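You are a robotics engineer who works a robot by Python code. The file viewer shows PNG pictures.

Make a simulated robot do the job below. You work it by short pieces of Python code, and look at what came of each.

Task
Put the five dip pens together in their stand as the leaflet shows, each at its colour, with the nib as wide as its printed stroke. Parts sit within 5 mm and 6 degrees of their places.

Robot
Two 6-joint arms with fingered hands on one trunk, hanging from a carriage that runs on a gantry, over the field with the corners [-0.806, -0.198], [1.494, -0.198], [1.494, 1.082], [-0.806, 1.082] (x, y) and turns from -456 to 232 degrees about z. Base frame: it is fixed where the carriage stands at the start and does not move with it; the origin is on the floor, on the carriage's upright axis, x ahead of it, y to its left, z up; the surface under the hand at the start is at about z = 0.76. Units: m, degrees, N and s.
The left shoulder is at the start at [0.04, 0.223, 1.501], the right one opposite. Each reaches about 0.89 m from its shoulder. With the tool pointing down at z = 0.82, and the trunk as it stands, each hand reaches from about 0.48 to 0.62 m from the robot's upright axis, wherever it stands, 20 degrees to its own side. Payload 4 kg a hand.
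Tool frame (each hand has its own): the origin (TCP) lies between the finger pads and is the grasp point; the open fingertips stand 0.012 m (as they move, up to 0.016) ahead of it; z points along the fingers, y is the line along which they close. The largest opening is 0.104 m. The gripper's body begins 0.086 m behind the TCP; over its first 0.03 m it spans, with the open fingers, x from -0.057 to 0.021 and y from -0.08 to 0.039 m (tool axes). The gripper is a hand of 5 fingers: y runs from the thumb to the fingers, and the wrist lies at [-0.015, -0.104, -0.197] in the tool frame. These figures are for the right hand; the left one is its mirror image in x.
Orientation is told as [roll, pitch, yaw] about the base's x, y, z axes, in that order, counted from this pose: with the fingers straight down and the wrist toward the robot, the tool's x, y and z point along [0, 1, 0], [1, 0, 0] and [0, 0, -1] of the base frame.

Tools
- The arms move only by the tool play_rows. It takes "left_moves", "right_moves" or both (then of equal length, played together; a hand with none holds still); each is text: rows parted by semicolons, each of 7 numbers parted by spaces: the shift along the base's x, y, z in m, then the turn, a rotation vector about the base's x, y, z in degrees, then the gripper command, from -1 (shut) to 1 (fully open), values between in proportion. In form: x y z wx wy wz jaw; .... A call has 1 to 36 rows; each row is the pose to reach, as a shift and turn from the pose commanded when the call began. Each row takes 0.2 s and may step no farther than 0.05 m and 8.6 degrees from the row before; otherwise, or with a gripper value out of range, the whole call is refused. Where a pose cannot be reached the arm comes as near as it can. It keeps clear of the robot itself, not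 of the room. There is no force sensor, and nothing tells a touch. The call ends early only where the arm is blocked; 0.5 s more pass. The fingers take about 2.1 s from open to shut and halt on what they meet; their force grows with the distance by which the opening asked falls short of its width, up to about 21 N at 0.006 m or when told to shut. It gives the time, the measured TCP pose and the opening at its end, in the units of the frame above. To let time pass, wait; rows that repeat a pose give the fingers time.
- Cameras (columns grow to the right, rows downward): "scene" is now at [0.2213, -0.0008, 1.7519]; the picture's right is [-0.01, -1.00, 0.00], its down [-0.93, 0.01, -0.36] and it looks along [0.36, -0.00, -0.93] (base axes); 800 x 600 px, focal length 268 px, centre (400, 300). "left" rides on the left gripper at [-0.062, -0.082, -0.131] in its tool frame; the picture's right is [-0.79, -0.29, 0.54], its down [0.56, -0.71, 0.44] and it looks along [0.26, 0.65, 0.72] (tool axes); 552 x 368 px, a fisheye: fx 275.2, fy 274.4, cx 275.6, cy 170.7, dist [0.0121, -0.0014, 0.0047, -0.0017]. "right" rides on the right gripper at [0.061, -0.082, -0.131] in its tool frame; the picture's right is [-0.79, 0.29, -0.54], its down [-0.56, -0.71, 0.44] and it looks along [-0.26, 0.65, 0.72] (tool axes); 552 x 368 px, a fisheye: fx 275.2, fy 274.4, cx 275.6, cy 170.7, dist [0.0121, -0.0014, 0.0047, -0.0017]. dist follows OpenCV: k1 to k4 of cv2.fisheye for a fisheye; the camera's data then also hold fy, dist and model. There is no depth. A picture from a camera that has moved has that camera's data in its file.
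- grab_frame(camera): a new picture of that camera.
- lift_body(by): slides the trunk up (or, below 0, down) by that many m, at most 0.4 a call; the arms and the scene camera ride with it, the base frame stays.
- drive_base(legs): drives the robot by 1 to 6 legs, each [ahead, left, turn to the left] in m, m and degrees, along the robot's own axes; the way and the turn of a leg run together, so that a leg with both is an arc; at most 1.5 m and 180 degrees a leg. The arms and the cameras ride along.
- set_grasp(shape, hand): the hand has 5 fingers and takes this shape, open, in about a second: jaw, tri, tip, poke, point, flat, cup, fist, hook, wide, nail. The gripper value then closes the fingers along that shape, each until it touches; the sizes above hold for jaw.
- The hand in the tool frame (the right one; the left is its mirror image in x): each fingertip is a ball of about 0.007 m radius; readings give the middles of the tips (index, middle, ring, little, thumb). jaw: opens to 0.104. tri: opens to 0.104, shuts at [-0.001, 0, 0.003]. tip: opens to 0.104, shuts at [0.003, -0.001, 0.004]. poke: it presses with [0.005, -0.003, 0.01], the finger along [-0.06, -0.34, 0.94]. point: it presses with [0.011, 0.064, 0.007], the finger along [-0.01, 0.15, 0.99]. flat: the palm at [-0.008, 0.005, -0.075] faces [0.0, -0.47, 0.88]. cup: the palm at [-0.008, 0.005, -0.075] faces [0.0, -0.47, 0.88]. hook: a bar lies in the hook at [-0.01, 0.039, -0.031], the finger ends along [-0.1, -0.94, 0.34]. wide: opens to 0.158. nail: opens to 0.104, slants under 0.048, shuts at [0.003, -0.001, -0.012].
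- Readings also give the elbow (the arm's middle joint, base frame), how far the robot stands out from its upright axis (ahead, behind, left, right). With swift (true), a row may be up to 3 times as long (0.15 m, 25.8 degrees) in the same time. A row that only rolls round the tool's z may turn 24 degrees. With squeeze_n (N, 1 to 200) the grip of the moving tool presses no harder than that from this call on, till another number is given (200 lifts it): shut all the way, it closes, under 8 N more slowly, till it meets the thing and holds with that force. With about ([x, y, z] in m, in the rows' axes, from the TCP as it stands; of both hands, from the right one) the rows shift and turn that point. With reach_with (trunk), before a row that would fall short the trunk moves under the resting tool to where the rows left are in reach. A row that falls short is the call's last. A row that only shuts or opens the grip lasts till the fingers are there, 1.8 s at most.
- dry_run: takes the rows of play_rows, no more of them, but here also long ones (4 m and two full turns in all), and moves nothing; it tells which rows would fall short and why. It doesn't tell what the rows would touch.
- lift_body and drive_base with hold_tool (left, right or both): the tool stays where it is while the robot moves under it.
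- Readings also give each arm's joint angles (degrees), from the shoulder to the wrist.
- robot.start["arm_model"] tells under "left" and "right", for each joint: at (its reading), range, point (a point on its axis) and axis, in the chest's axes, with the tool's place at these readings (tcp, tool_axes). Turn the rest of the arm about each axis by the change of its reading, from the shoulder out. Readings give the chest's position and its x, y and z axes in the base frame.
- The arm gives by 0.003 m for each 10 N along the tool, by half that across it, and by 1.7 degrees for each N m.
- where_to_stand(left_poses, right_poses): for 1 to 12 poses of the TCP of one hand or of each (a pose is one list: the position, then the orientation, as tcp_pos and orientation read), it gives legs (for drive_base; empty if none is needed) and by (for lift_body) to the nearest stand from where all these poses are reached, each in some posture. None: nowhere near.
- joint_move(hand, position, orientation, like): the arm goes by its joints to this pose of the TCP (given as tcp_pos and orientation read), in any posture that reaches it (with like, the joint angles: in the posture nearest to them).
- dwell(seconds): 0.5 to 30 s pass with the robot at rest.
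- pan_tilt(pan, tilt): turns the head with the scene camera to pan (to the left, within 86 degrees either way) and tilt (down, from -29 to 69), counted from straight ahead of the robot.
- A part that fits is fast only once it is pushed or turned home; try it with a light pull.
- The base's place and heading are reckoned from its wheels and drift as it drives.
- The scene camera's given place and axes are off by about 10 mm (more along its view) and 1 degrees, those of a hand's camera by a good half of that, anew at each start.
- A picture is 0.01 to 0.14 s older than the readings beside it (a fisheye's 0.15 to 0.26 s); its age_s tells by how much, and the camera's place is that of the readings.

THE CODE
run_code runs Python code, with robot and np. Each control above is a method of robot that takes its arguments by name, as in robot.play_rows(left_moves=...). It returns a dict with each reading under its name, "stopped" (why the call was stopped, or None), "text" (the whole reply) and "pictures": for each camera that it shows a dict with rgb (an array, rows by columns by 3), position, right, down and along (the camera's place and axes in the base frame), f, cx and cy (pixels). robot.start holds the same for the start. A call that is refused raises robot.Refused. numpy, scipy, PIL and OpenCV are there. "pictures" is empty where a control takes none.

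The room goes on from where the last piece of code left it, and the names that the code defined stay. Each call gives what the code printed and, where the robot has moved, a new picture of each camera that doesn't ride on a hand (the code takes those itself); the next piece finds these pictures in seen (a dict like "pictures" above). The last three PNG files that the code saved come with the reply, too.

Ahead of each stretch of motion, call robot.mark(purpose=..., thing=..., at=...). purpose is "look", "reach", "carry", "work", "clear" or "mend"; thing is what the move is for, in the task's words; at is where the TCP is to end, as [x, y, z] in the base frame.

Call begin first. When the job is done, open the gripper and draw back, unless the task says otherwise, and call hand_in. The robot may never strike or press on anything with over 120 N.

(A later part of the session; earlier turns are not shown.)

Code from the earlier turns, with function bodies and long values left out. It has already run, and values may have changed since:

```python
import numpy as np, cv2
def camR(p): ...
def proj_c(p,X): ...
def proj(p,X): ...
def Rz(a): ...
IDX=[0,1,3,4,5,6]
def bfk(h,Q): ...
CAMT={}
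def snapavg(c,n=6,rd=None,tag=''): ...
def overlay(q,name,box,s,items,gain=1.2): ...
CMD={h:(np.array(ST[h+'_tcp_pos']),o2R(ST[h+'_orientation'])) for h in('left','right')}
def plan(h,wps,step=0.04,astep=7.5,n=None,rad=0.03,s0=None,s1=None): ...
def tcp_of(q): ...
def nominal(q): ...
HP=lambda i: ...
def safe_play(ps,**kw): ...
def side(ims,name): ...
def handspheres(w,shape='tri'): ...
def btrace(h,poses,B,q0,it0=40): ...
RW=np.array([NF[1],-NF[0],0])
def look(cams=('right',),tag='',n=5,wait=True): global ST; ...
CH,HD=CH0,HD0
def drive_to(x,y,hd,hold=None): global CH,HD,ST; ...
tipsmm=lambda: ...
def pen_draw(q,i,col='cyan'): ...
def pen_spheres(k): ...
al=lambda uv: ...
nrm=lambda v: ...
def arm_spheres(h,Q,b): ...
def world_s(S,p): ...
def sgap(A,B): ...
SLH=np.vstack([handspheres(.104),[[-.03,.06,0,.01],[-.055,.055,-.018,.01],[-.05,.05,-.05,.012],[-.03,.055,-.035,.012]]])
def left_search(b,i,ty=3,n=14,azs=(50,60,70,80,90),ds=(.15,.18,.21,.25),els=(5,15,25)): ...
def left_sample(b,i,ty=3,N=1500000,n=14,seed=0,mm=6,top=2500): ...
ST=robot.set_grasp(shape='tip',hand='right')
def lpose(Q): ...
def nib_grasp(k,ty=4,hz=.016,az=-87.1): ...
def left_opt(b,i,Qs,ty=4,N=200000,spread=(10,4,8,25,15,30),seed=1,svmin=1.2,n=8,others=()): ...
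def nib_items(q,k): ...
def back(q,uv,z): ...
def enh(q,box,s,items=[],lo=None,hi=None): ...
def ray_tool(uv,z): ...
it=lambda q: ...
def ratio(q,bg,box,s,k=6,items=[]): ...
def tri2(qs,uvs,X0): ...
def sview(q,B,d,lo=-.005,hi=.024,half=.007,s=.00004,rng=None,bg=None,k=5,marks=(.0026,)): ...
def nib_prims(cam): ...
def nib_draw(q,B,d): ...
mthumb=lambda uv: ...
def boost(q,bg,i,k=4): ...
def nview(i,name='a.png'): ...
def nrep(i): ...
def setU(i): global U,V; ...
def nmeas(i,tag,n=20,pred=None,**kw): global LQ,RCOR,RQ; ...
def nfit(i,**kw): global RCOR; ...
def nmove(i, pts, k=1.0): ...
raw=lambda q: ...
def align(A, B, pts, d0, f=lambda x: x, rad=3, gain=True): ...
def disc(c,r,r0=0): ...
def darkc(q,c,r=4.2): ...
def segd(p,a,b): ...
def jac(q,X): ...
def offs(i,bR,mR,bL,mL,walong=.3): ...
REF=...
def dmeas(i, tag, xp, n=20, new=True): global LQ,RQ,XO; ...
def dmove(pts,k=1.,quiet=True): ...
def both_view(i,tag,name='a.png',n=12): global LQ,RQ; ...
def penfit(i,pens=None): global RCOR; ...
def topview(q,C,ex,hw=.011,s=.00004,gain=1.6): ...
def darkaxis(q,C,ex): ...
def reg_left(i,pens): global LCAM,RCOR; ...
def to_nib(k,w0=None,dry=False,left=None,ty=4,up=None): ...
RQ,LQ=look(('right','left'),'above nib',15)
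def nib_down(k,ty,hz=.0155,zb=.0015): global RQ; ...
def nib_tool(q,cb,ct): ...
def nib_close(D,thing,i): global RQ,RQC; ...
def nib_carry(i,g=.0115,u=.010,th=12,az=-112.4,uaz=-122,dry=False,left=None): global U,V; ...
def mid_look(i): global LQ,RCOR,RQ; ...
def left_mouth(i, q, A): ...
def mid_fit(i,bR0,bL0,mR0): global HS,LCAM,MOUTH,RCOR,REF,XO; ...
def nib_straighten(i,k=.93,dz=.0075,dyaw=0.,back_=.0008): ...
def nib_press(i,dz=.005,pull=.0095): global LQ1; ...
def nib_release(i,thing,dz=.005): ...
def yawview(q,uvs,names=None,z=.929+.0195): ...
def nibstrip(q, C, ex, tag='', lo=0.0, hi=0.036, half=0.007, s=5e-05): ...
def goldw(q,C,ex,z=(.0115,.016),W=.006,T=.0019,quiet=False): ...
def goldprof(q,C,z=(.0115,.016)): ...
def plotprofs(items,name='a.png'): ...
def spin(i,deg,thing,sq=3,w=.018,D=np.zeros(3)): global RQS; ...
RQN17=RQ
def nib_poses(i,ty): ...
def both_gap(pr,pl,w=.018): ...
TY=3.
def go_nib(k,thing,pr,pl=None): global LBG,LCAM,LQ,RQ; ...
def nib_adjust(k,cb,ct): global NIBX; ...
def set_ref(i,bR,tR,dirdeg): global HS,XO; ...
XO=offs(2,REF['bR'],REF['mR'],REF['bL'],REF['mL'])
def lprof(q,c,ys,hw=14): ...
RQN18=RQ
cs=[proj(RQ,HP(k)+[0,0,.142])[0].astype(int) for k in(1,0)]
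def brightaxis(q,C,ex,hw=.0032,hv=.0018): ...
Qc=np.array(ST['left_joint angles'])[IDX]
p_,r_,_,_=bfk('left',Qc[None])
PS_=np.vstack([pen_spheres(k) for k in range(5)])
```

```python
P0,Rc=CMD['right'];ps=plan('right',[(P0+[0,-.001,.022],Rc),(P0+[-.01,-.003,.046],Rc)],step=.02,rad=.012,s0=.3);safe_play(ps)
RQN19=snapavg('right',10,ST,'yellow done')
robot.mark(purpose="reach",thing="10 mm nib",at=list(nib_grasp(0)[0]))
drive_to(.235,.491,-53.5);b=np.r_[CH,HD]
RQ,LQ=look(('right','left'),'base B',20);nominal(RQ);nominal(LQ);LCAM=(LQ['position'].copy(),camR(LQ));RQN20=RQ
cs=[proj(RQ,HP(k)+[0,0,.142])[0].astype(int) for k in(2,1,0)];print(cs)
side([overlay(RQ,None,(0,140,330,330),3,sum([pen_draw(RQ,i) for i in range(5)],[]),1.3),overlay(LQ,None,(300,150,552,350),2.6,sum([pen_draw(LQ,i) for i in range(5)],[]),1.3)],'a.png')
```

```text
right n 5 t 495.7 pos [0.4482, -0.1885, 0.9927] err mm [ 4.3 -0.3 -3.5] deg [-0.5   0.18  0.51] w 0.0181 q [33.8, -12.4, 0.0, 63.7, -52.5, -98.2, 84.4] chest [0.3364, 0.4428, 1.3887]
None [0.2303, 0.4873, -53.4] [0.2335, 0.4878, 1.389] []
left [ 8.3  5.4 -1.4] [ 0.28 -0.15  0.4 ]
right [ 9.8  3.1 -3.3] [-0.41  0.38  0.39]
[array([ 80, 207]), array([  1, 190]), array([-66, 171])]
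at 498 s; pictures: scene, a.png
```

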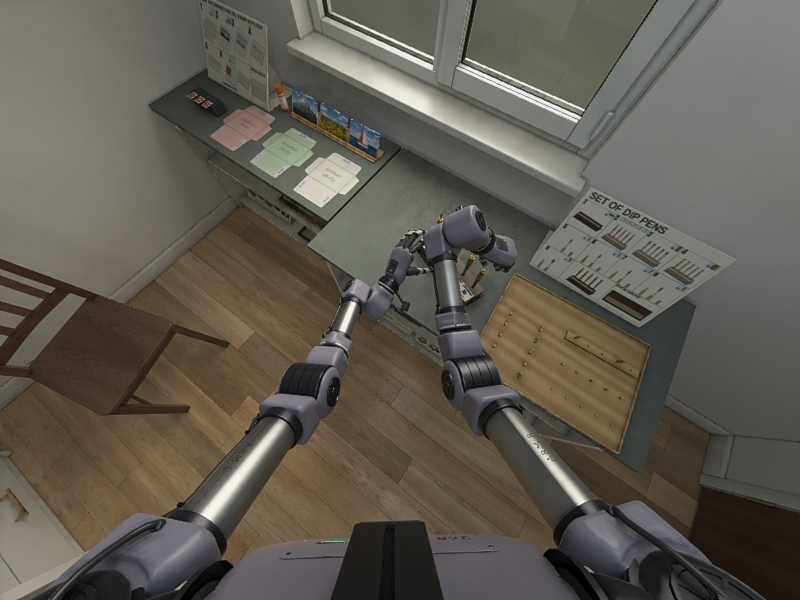

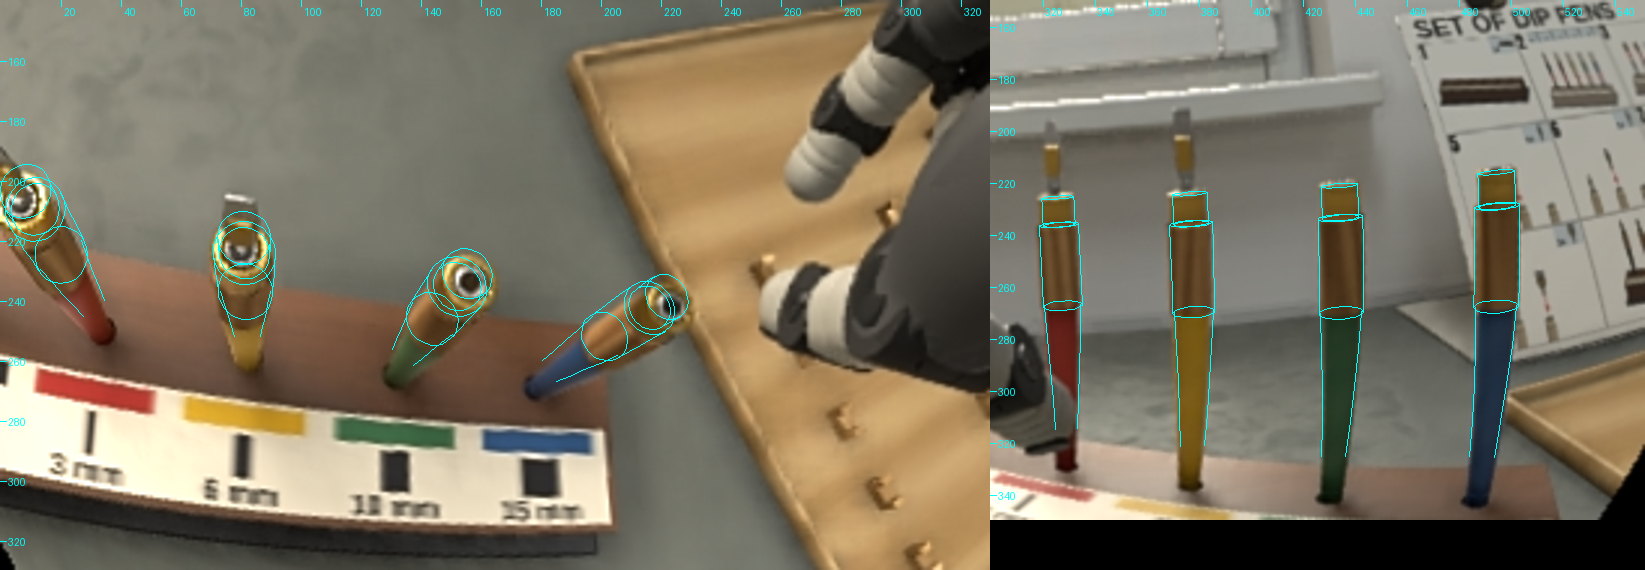

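```python
CMD['right']=(CMD['right'][0]+[.005,.002,0],CMD['right'][1]);CMD['left']=(CMD['left'][0]+[.004,.001,0],CMD['left'][1]);CH=np.array(ST['chest position'])-[.0005,0,0];b=np.r_[CH,HD]
Ct=back(RQ,np.array([79.5,205.5]),.960);print(brightaxis(RQ,Ct,RW,hw=.0025,hv=.0012));side([topview(RQ,Ct,RW)[0],topview(RQ,back(RQ,np.array([79.5,213.]),.9485),RW)[0]],'b.png')
pr=to_nib(0,ty=TY);go_nib(0,"10 mm nib",pr)
```

```text
1.9
[ 48.  49.  68. 100. 133. 149. 152. 163. 183. 210. 230. 243. 248.]
n 13 pens 48.0 left hand 112 margin 7.0 sv 9.0 maxdq 7.0 end [ -2.  33.  73.  -3. -54.  66.]
right n 13 t 500.9 pos [-0.0183, -0.2025, 0.8247] err mm [ 3.4  0.8 -3. ] deg [-0.4  -0.17  0.38] w 0.0137 q [-2.8, 32.6, 0.0, 72.7, -3.9, -53.4, 66.5] chest [0.2331, 0.4879, 1.389]
[[6.5, 13.9, 3.9], [-10.0, -3.3, -47.5], [0.9, -15.3, 2.4]]
at 501 s; pictures: scene, b.png, a.png
```

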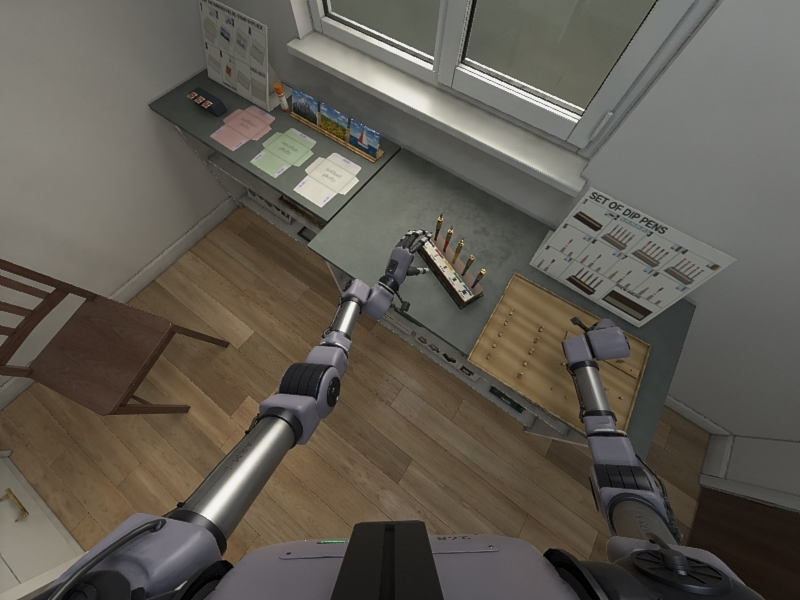

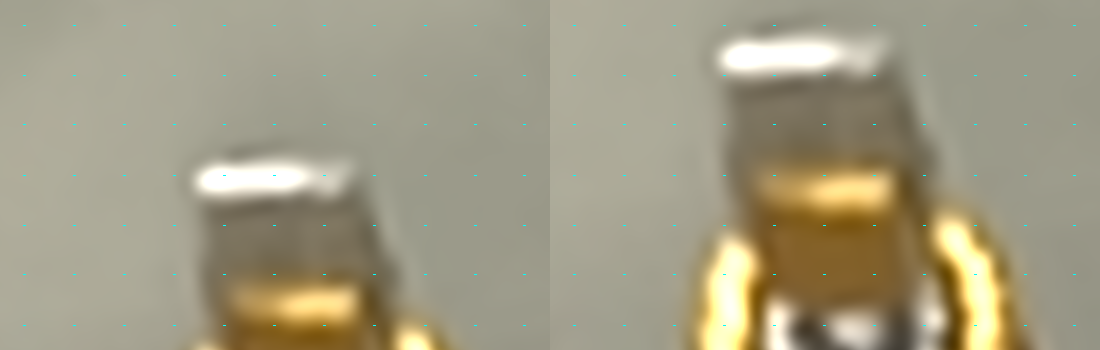

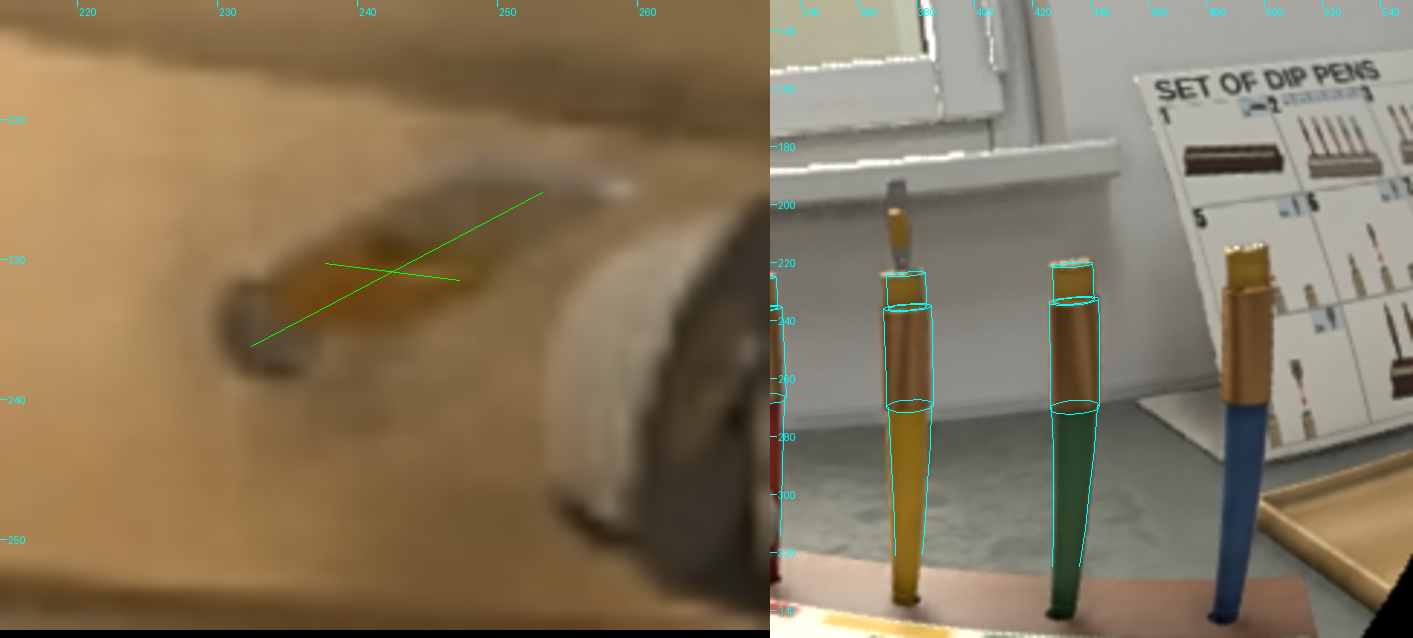

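```python
nib_adjust(0,(233.5,235),(253.2,223.8));PINCH=np.array([.0035,-.002,.0033]);nib_down(0,TY,zb=0)
```

```text
[-0.3525 -0.8376  1.    ] [ 0.0415 -1.0808 31.    ]
tray clear 4.7
[  1.   29.8  64.4  -6.4 -49.4  66.    0.   49.4   8.3  -1. ]
right n 5 t 502.7 pos [-0.0156, -0.204, 0.7935] err mm [ 4.7  0.2 -3.5] deg [-0.73 -0.15  0.35] w 0.0137 q [0.9, 29.4, 0.0, 63.8, -7.5, -48.0, 66.9] chest [0.2331, 0.4878, 1.389]
[[6.5, 13.9, 3.9], [-10.0, -3.3, -47.5], [0.9, -15.3, 2.4]] [ 2.4 -1.6  2.9]
at 503 s; pictures: scene, a.png
```

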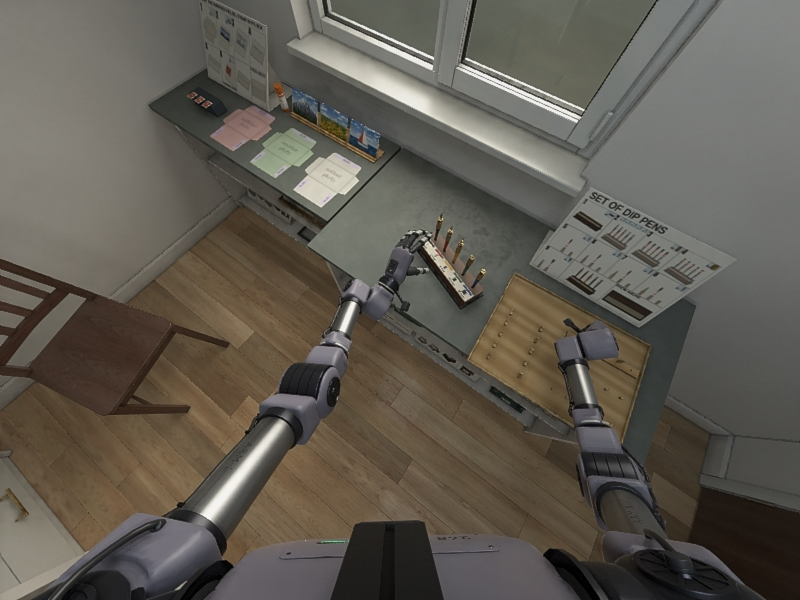

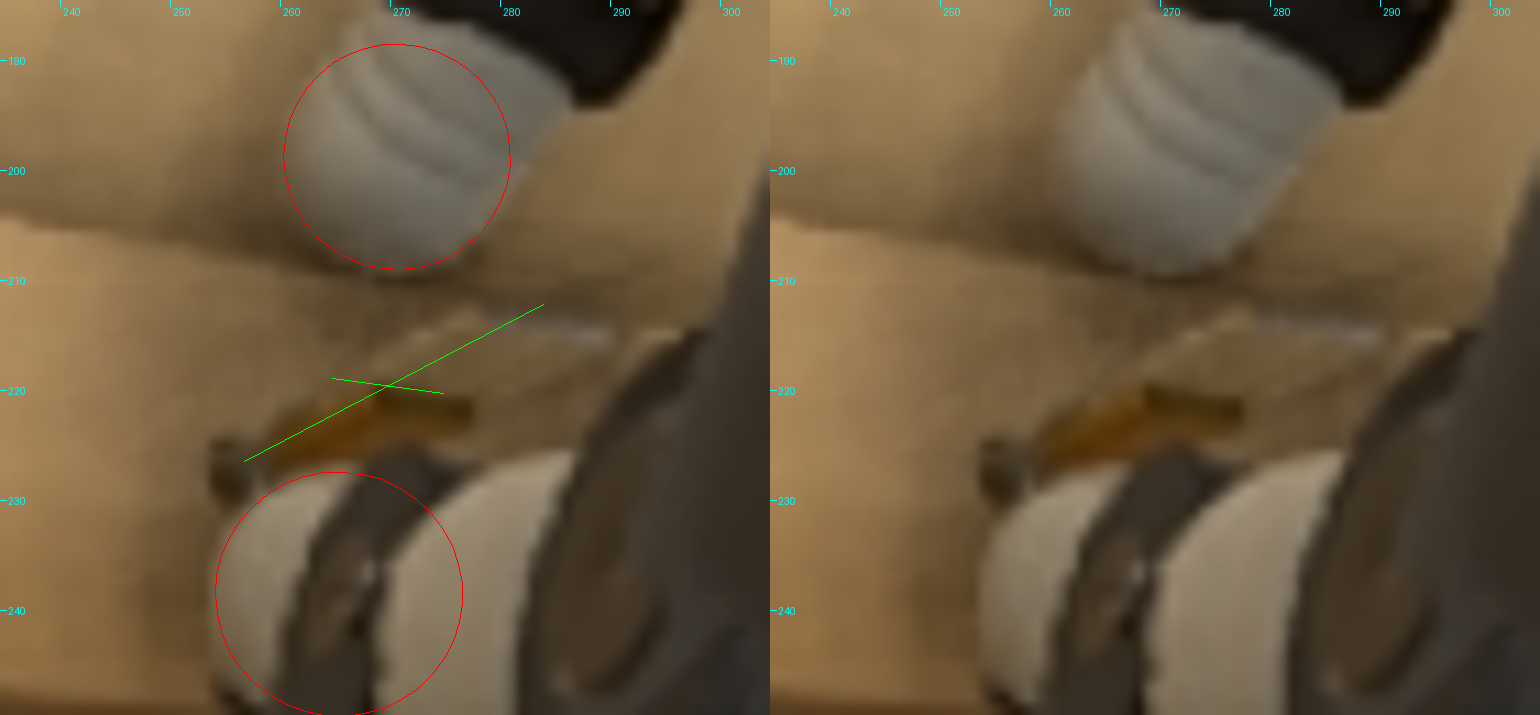

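```python
C=nib_tool(RQ,(256.9,227.6),(283.7,214.0));P,R=tcp_of(RQ);D=C-(P+R@np.array([.0039,-.0018,.0033]));print(D*1000);RQR0=RQ
nib_close(D*[.7,.6,.5],"10 mm nib",3)
```

```text
nib in tool [ 2.3 -2.9  2.8] lean [-0.6  0. ]
[-1.0029  1.6291  0.5159]
[[6.4, 3.7, 3.6], [-10.1, -2.0, -54.2], [-1.5, -8.6, 3.2]] [-0.0168, -0.2041, 0.7927]
[[6.4, 3.7, 3.6], [-9.5, -2.1, -58.2], [-1.5, -8.6, 3.2]]
at 507 s; pictures: scene, a.png
```

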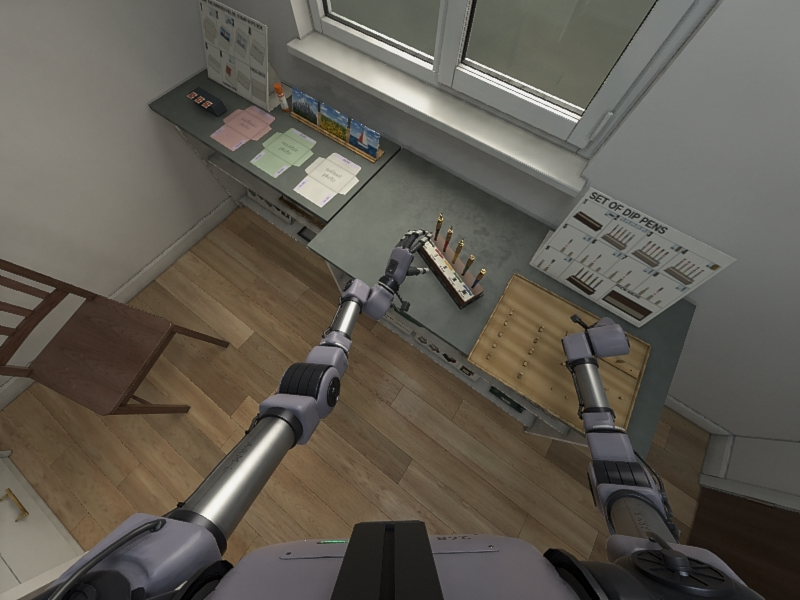

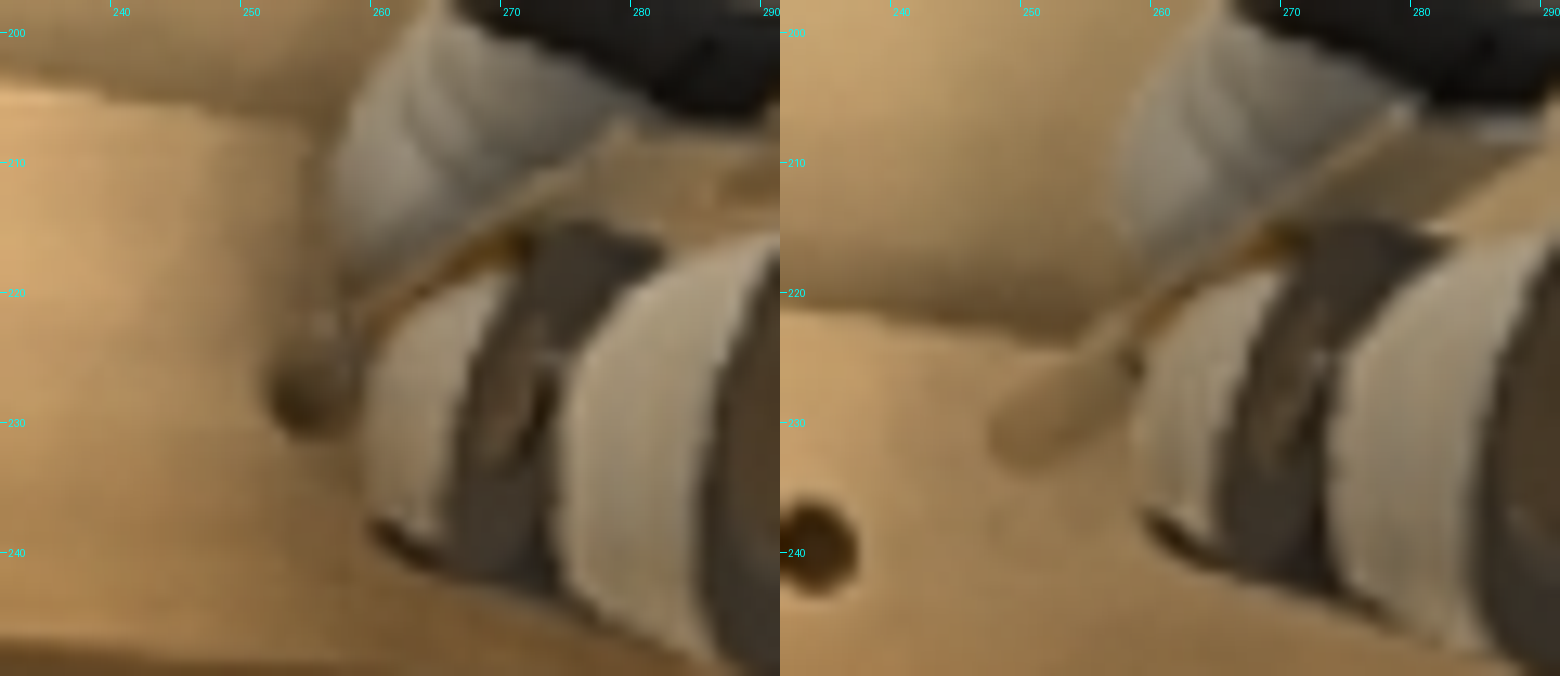

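```python
def inhand(bR,tip,z=.0268):
    Bt=ray_tool(bR,z);Tt=ray_tool(tip,z-.0415);d=nrm(Tt-Bt);print(Bt*1000,Tt*1000,np.degrees(d[:2]).round(1));return Bt,d
inhand((249,228.8),(281.5,208.7));HS=inhand((250.3,230.7),(284.5,207.6))
ps=nib_carry(3,u=.010,th=9,uaz=-110)
```

```text
[ 4.7519 -2.2596 26.8   ] [  4.9912  -1.4419 -14.7   ] [0.3 1.1]
[ 3.3021 -3.0478 26.8   ] [  3.338    0.4533 -14.7   ] [0.  4.8]
[240. 226. 208. 188. 169. 157. 153. 139. 109.  77.  49.  32.  31.  17.  12.]
n 15 pens 12.0 left hand 83 margin 12.0 sv 6.5 maxdq 8.0 end [ 46. -11.  43. -42. -94.  91.]
margins [55. 53. 46. 39. 34. 30. 27. 24. 22. 20. 16. 14. 12. 12. 12.] arm gap 83
final [ 44.6 -11.5  38.  -45.9 -88.3  95.9   0.   11.5   5.9  -1. ]
at 507 s; pictures: none, as the robot has not moved
```

```python
safe_play(ps);mid_look(3)
```

```text
right n 15 t 510.4 pos [0.4063, -0.1614, 0.9649] err mm [ 2.2  0.9 -4.3] deg [-0.49 -0.14  0.57] w 0.0 q [45.1, -11.6, 0.0, 42.6, -42.2, -93.1, 90.9] chest [0.233, 0.4879, 1.389]
[[6.4, 3.7, 3.6], [-9.5, -2.1, -58.2], [-0.2, -6.5, 2.9]]
at 511 s; pictures: scene, a.png, b.png
```

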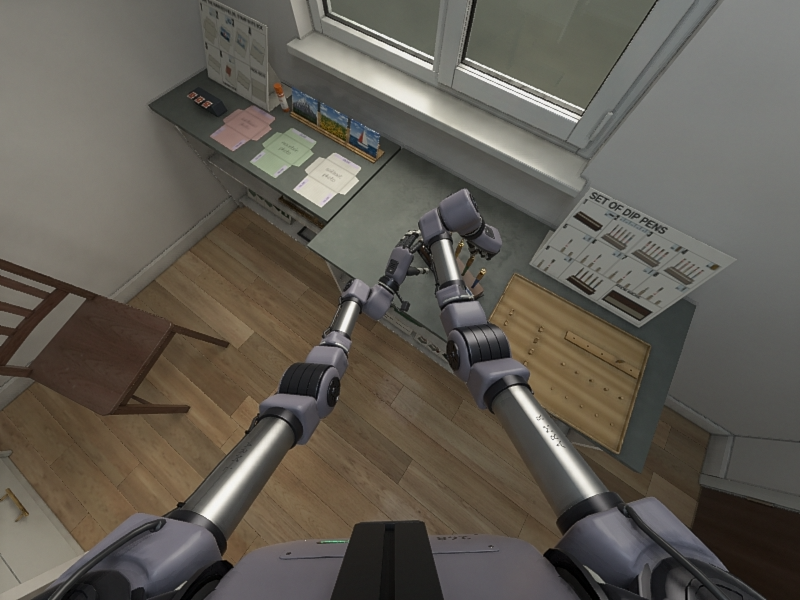

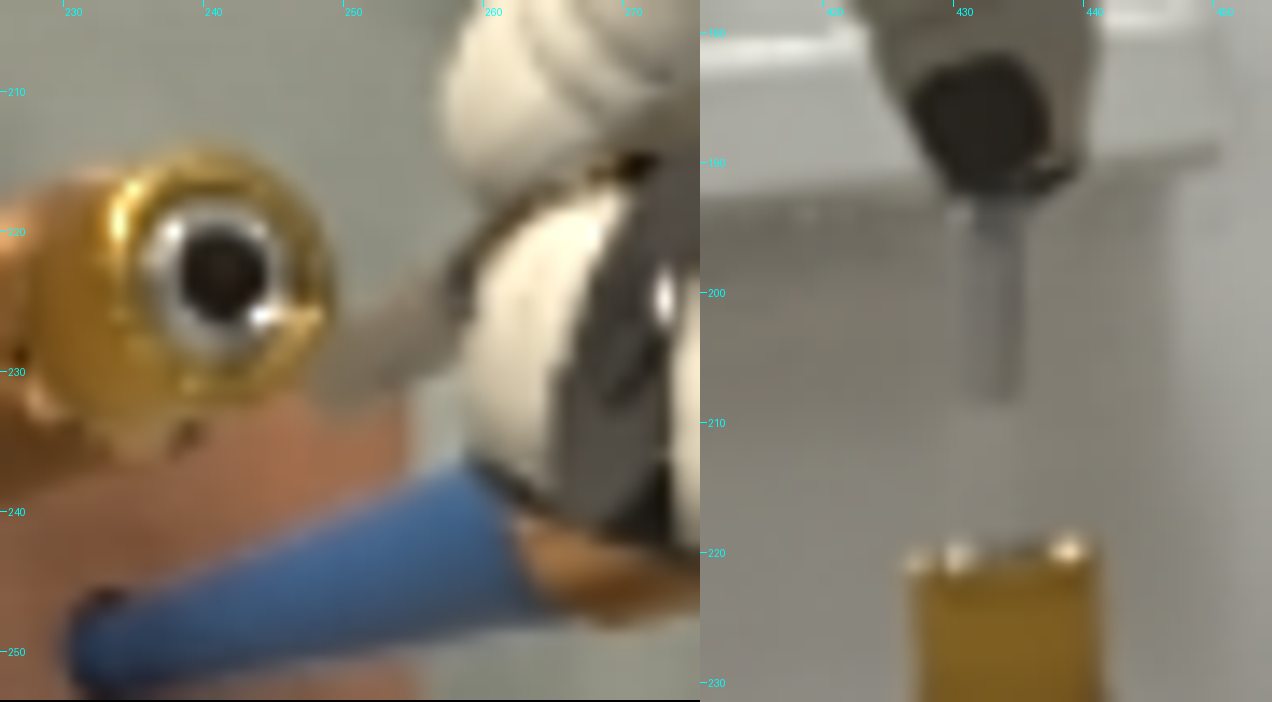

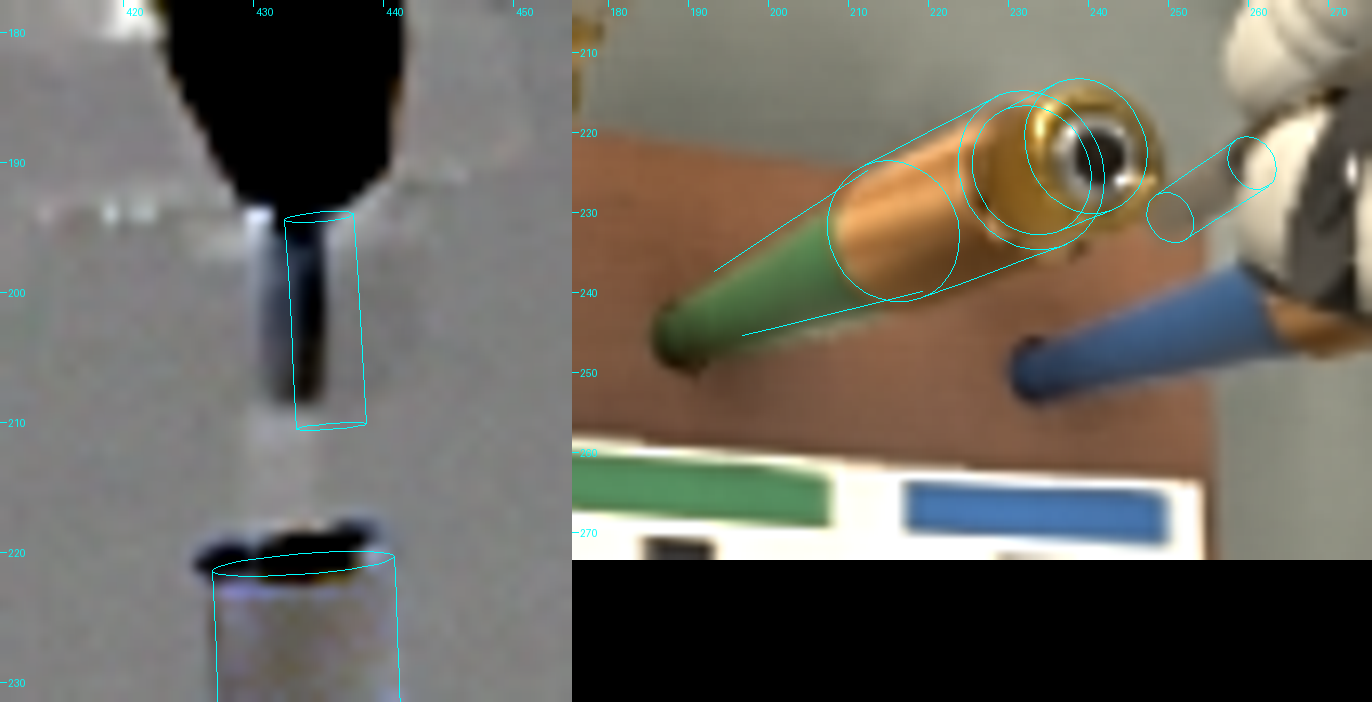

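```python
RCH=True;mid_fit(3,(250,230.4),(433,208.2),(241.3,223))
print(np.array(lprof(LQ,433,[197,200,203,206],7)));print(np.array(lprof(LQ,434,[224,226,228,230])))
side([overlay(RQ,None,(242,216,266,238),30,[(REF['bR'],'cyan'),(REF['tR'],'cyan')],1.9),overlay(RQ,None,(262,198,298,231),20,[],1.6)],'b.png')
```

```text
left mouth shift 0.5 0.1 0.992
mR [241.3808 223.2681] 3.1570385051534133 mL [433.6733 219.3156]
RCOR [ 0.4 -1.5  0. ] pen side 0.1
in hand [ 4.5 -4.5 25.3] [-2.  11.3] along 0.1 tilt 14.4 U az -131.0
{'mR': [241.4, 223.3], 'mL': [433.7, 219.3], 'bL': [432.9, 208.2], 'bR': [249.3, 230.9], 'tR': [260.8, 222.6], 'dark': [433.4, 188.4]}
g 10.92 u 7.67 side -3.21 res [-0.01 -0.08  0.03 -0.02]
[[197.   431.   435.5  433.25]
 [200.   433.75 435.5  434.63]
 [203.   433.55 435.5  434.53]
 [206.   433.35 435.4  434.38]]
[[224.   426.75 441.35 434.05]
 [226.   426.95 441.5  434.23]
 [228.   427.35 441.5  434.43]
 [230.   427.35 441.6  434.48]]
at 511 s; pictures: a.png, b.png
```

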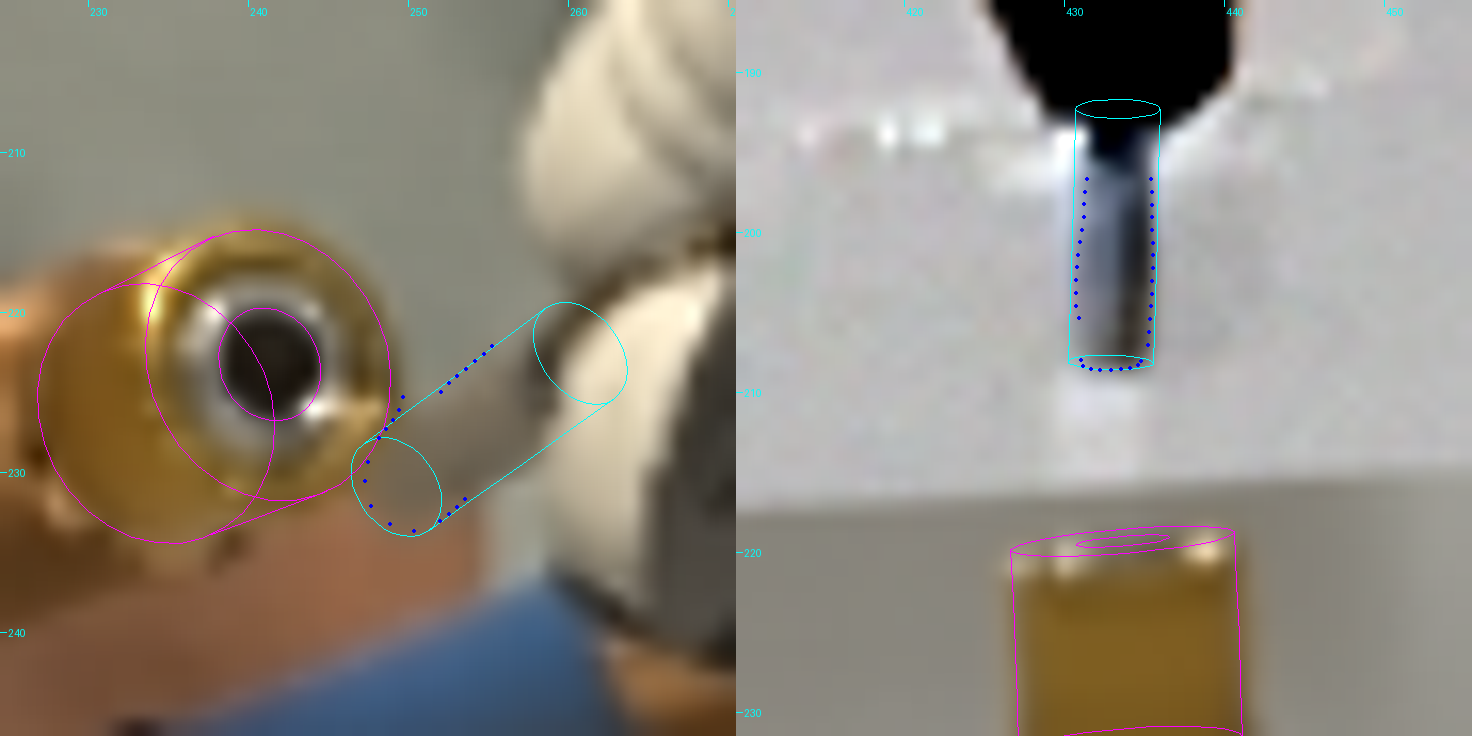

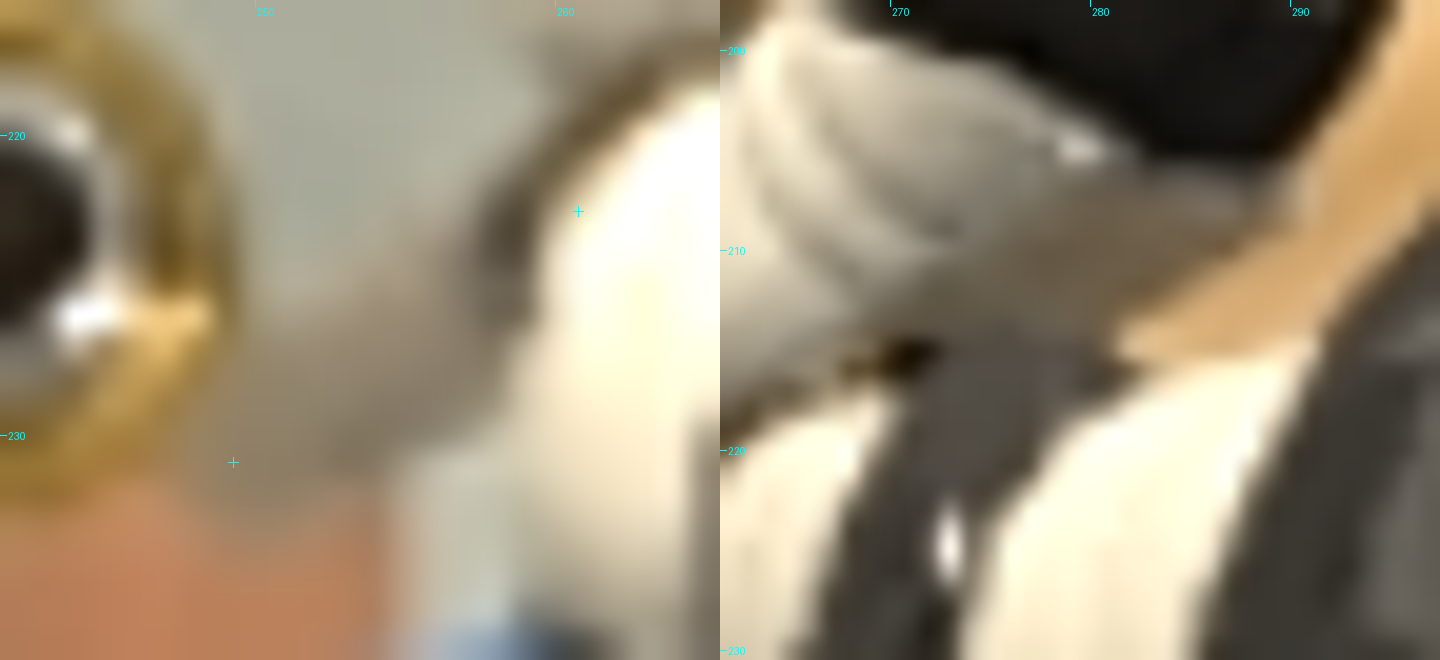

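```python
REF['mL']=np.array([433.85,219.7]);REF['bL']=np.array([432.95,208.1]);set_ref(3,(249.7,230.35),(259.6,223.7),(-.8,6.5))
xp=dmove([(8,6.6),(5.4,5.2),(4.2,4.3),(3.7,3.8)],k=.75);dmeas(3,'nib low 3',xp);print(np.array(lprof(LQ,434,[206,209,212,214],7)))
```

```text
g 11.33 u 7.94 side -1.59 res [-0.03 -0.17  0.06 -0.04]
[ 4.4603 -4.7931 24.4859] 9.808779080472986 -120.13714721914012
lag [ 2.8 -1.   1.2]
mR [248.43 227.47] bL [431.74 216.6 ] pen shift L [-0.01 -0.06] err [0.7 6.6 6.9]
g 3.24 u 3.48 side 0.97 res [-0.04 -0.24  0.08 -0.06]
[[206.   429.45 434.3  431.88]
 [209.   429.35 434.2  431.78]
 [212.   429.3  433.9  431.6 ]
 [214.   429.25 433.9  431.58]]
at 512 s; pictures: scene, a.png
```

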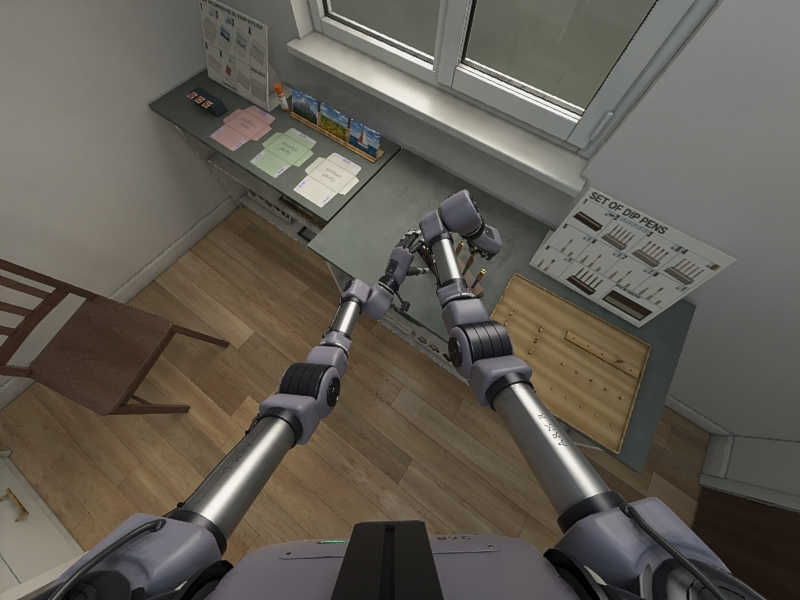

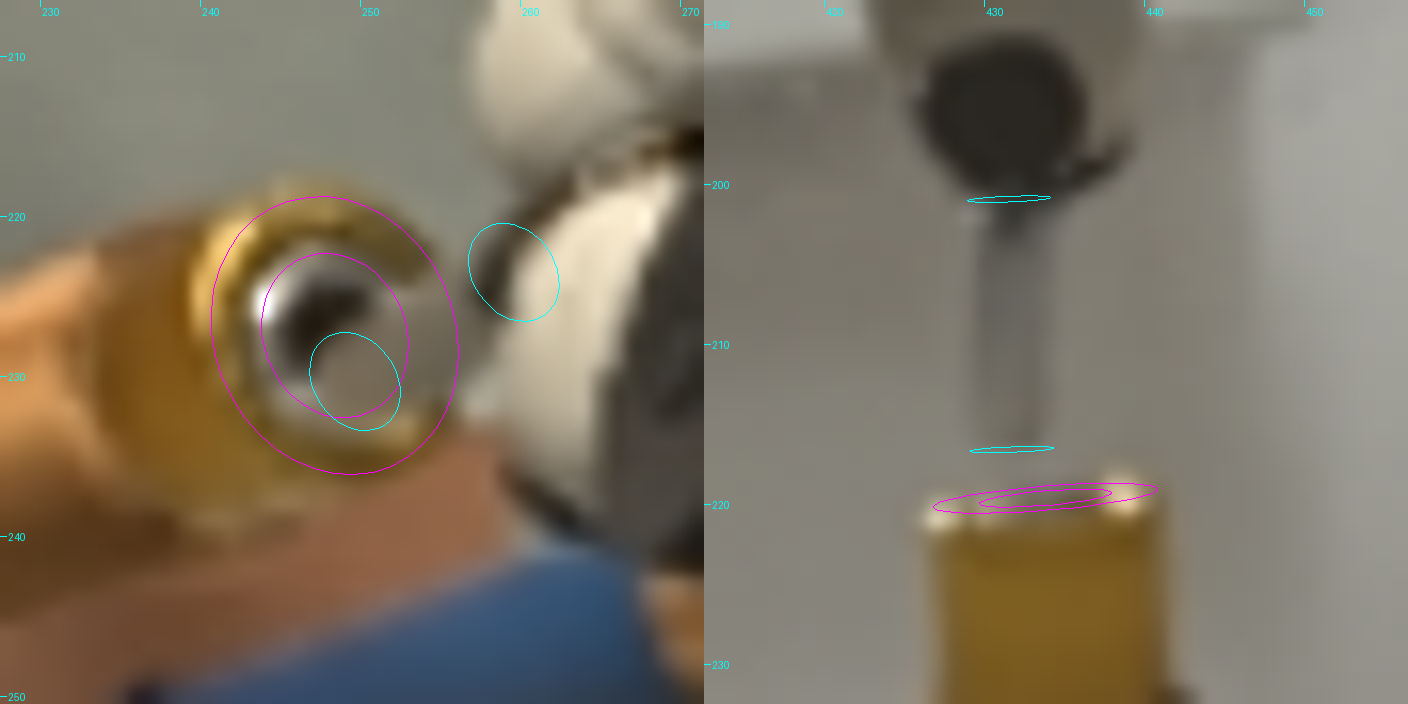

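```python
REF['bL']=REF['bL']-[.2,0];dmeas(3,'',XO,new=False)
xp=dmove([(2.7,2.2),(2.3,1.4)],k=.8);dmeas(3,'nib low 3',xp);print(np.array(lprof(LQ,434,[209,212,215],7)))
```

```text
mR [248.43 227.47] bL [431.54 216.6 ] pen shift L [-0.01 -0.06] err [0.7 6.6 6.9]
g 3.28 u 3.60 side 1.11 res [-0.04 -0.3   0.1  -0.07]
lag [-0.5  0.1 -0.4]
mR [248.77 229.95] bL [432.15 217.39] pen shift L [-0.05 -0.15] err [0.9 5.9 6.4]
g 2.23 u 1.40 side 1.04 res [-0.04 -0.3   0.1  -0.07]
[[209.   429.8  434.65 432.23]
 [212.   429.65 434.55 432.1 ]
 [215.   429.65 434.45 432.05]]
at 514 s; pictures: scene, a.png
```

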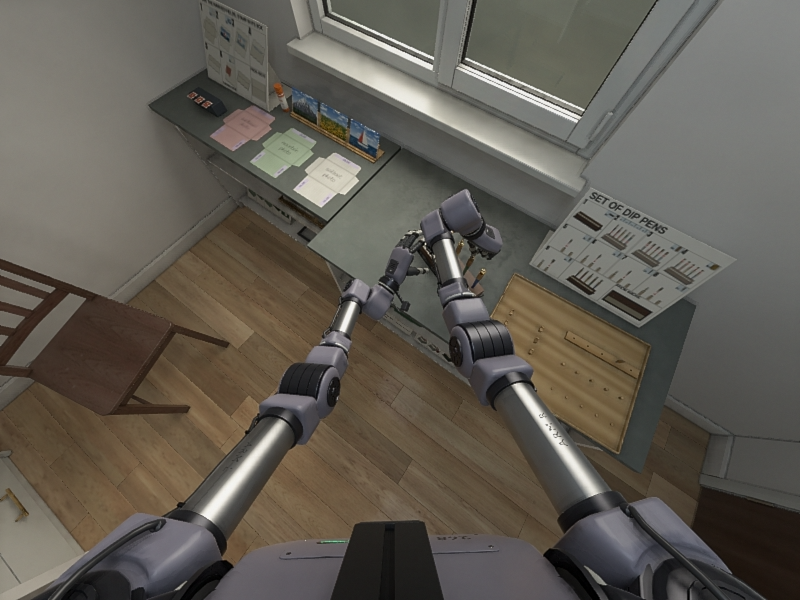

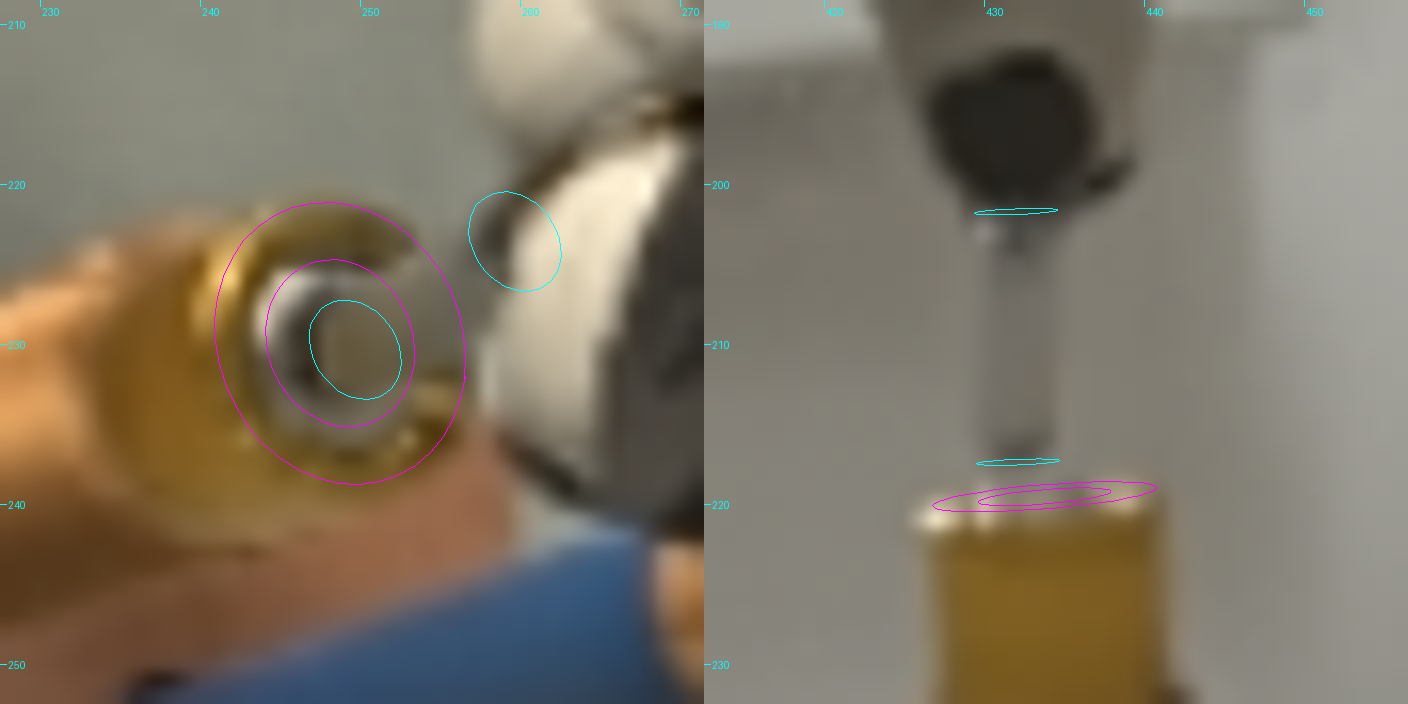

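```python
xp=dmove([(1.8,.9)],k=1.05);dmeas(3,'nib low 3',xp);print(np.array(lprof(LQ,434,[209,212,215],7)))
```

```text
lag [ 0.3  0.1 -0.2]
mR [247.72 229.72] bL [434.32 219.04] pen shift L [ 0.05 -0.01] err [0.5 6.2 7.6]
g 0.69 u 0.80 side -0.70 res [-0.04 -0.27  0.1  -0.06]
[[209.   432.3  436.7  434.5 ]
 [212.   431.7  436.65 434.18]
 [215.   431.5  436.65 434.08]]
at 515 s; pictures: scene, a.png
```

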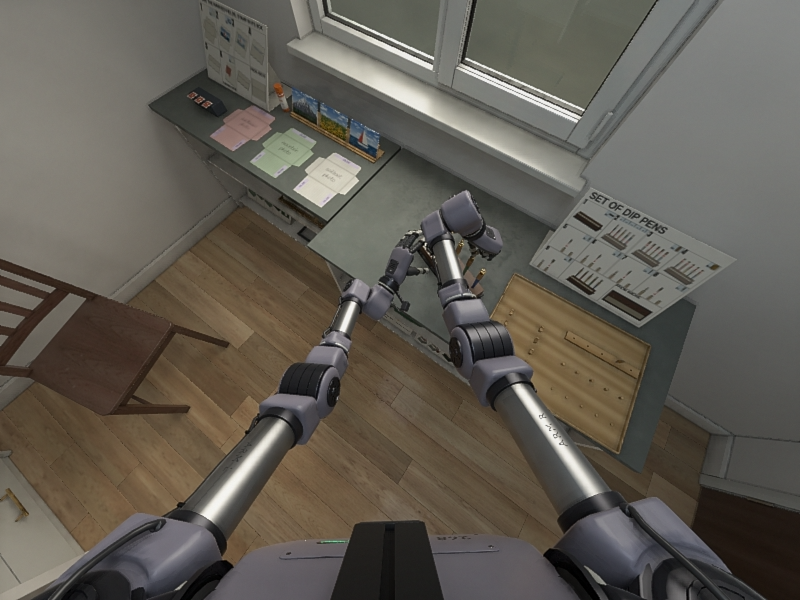

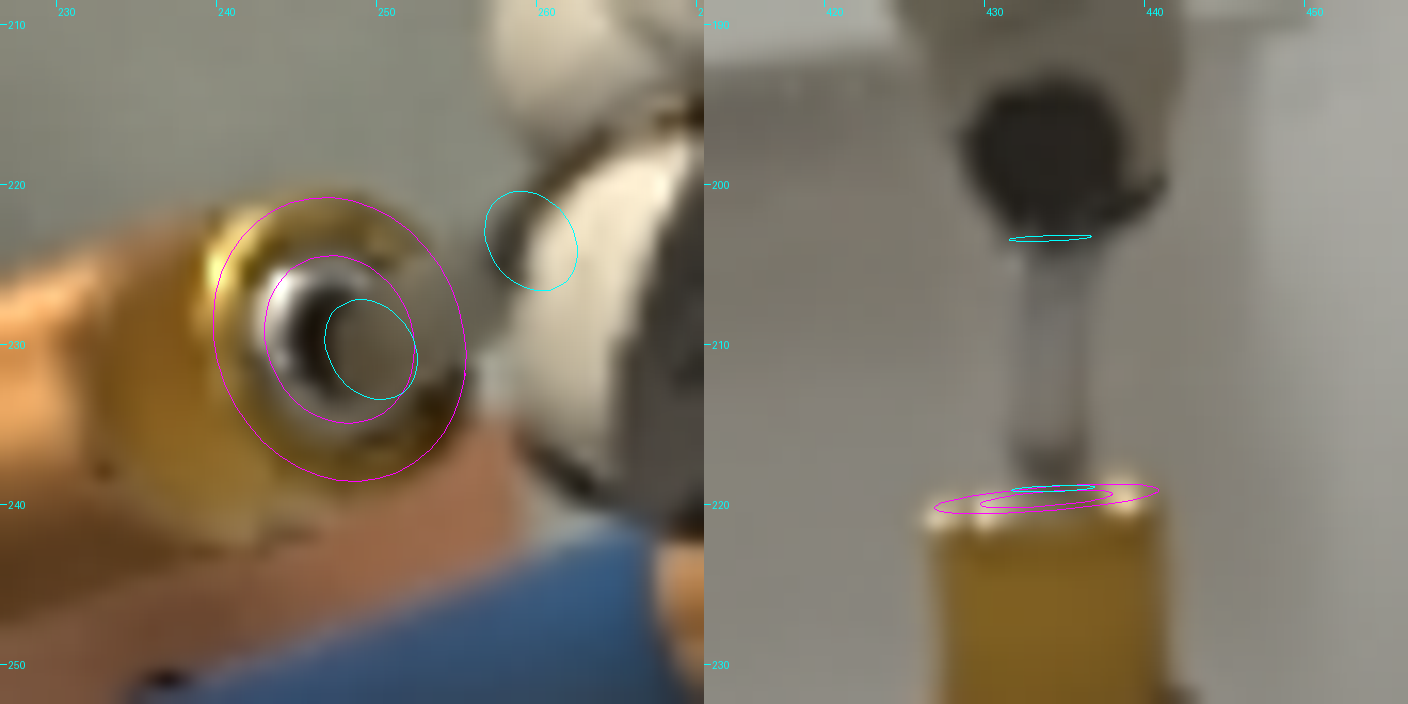

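```python
robot.mark(purpose="work",thing="10 mm nib",at=list(np.array(ST['right_tcp_pos'])-[0,0,.012]))
xp=dmove([(.3,.25),(-.5,-.1),(-1.4,-.25),(-2.2,-.3),(-2.8,-.3)],k=.35);dmeas(3,'nib hook 3',xp*[0,0,1]);print(tipsmm())
```

```text
lag [-1.5  1.1  0.2]
mR [248.86 230.  ] bL [435.34 221.61] pen shift L [ 0.4  -0.25] err [1.5 6.9 7.4]
g -1.92 u 0.03 side -1.06 res [-0.05 -0.32  0.12 -0.08]
[[6.4, 3.7, 3.6], [-9.5, -2.1, -58.2], [-0.2, -6.5, 2.9]]
at 517 s; pictures: scene, a.png
```

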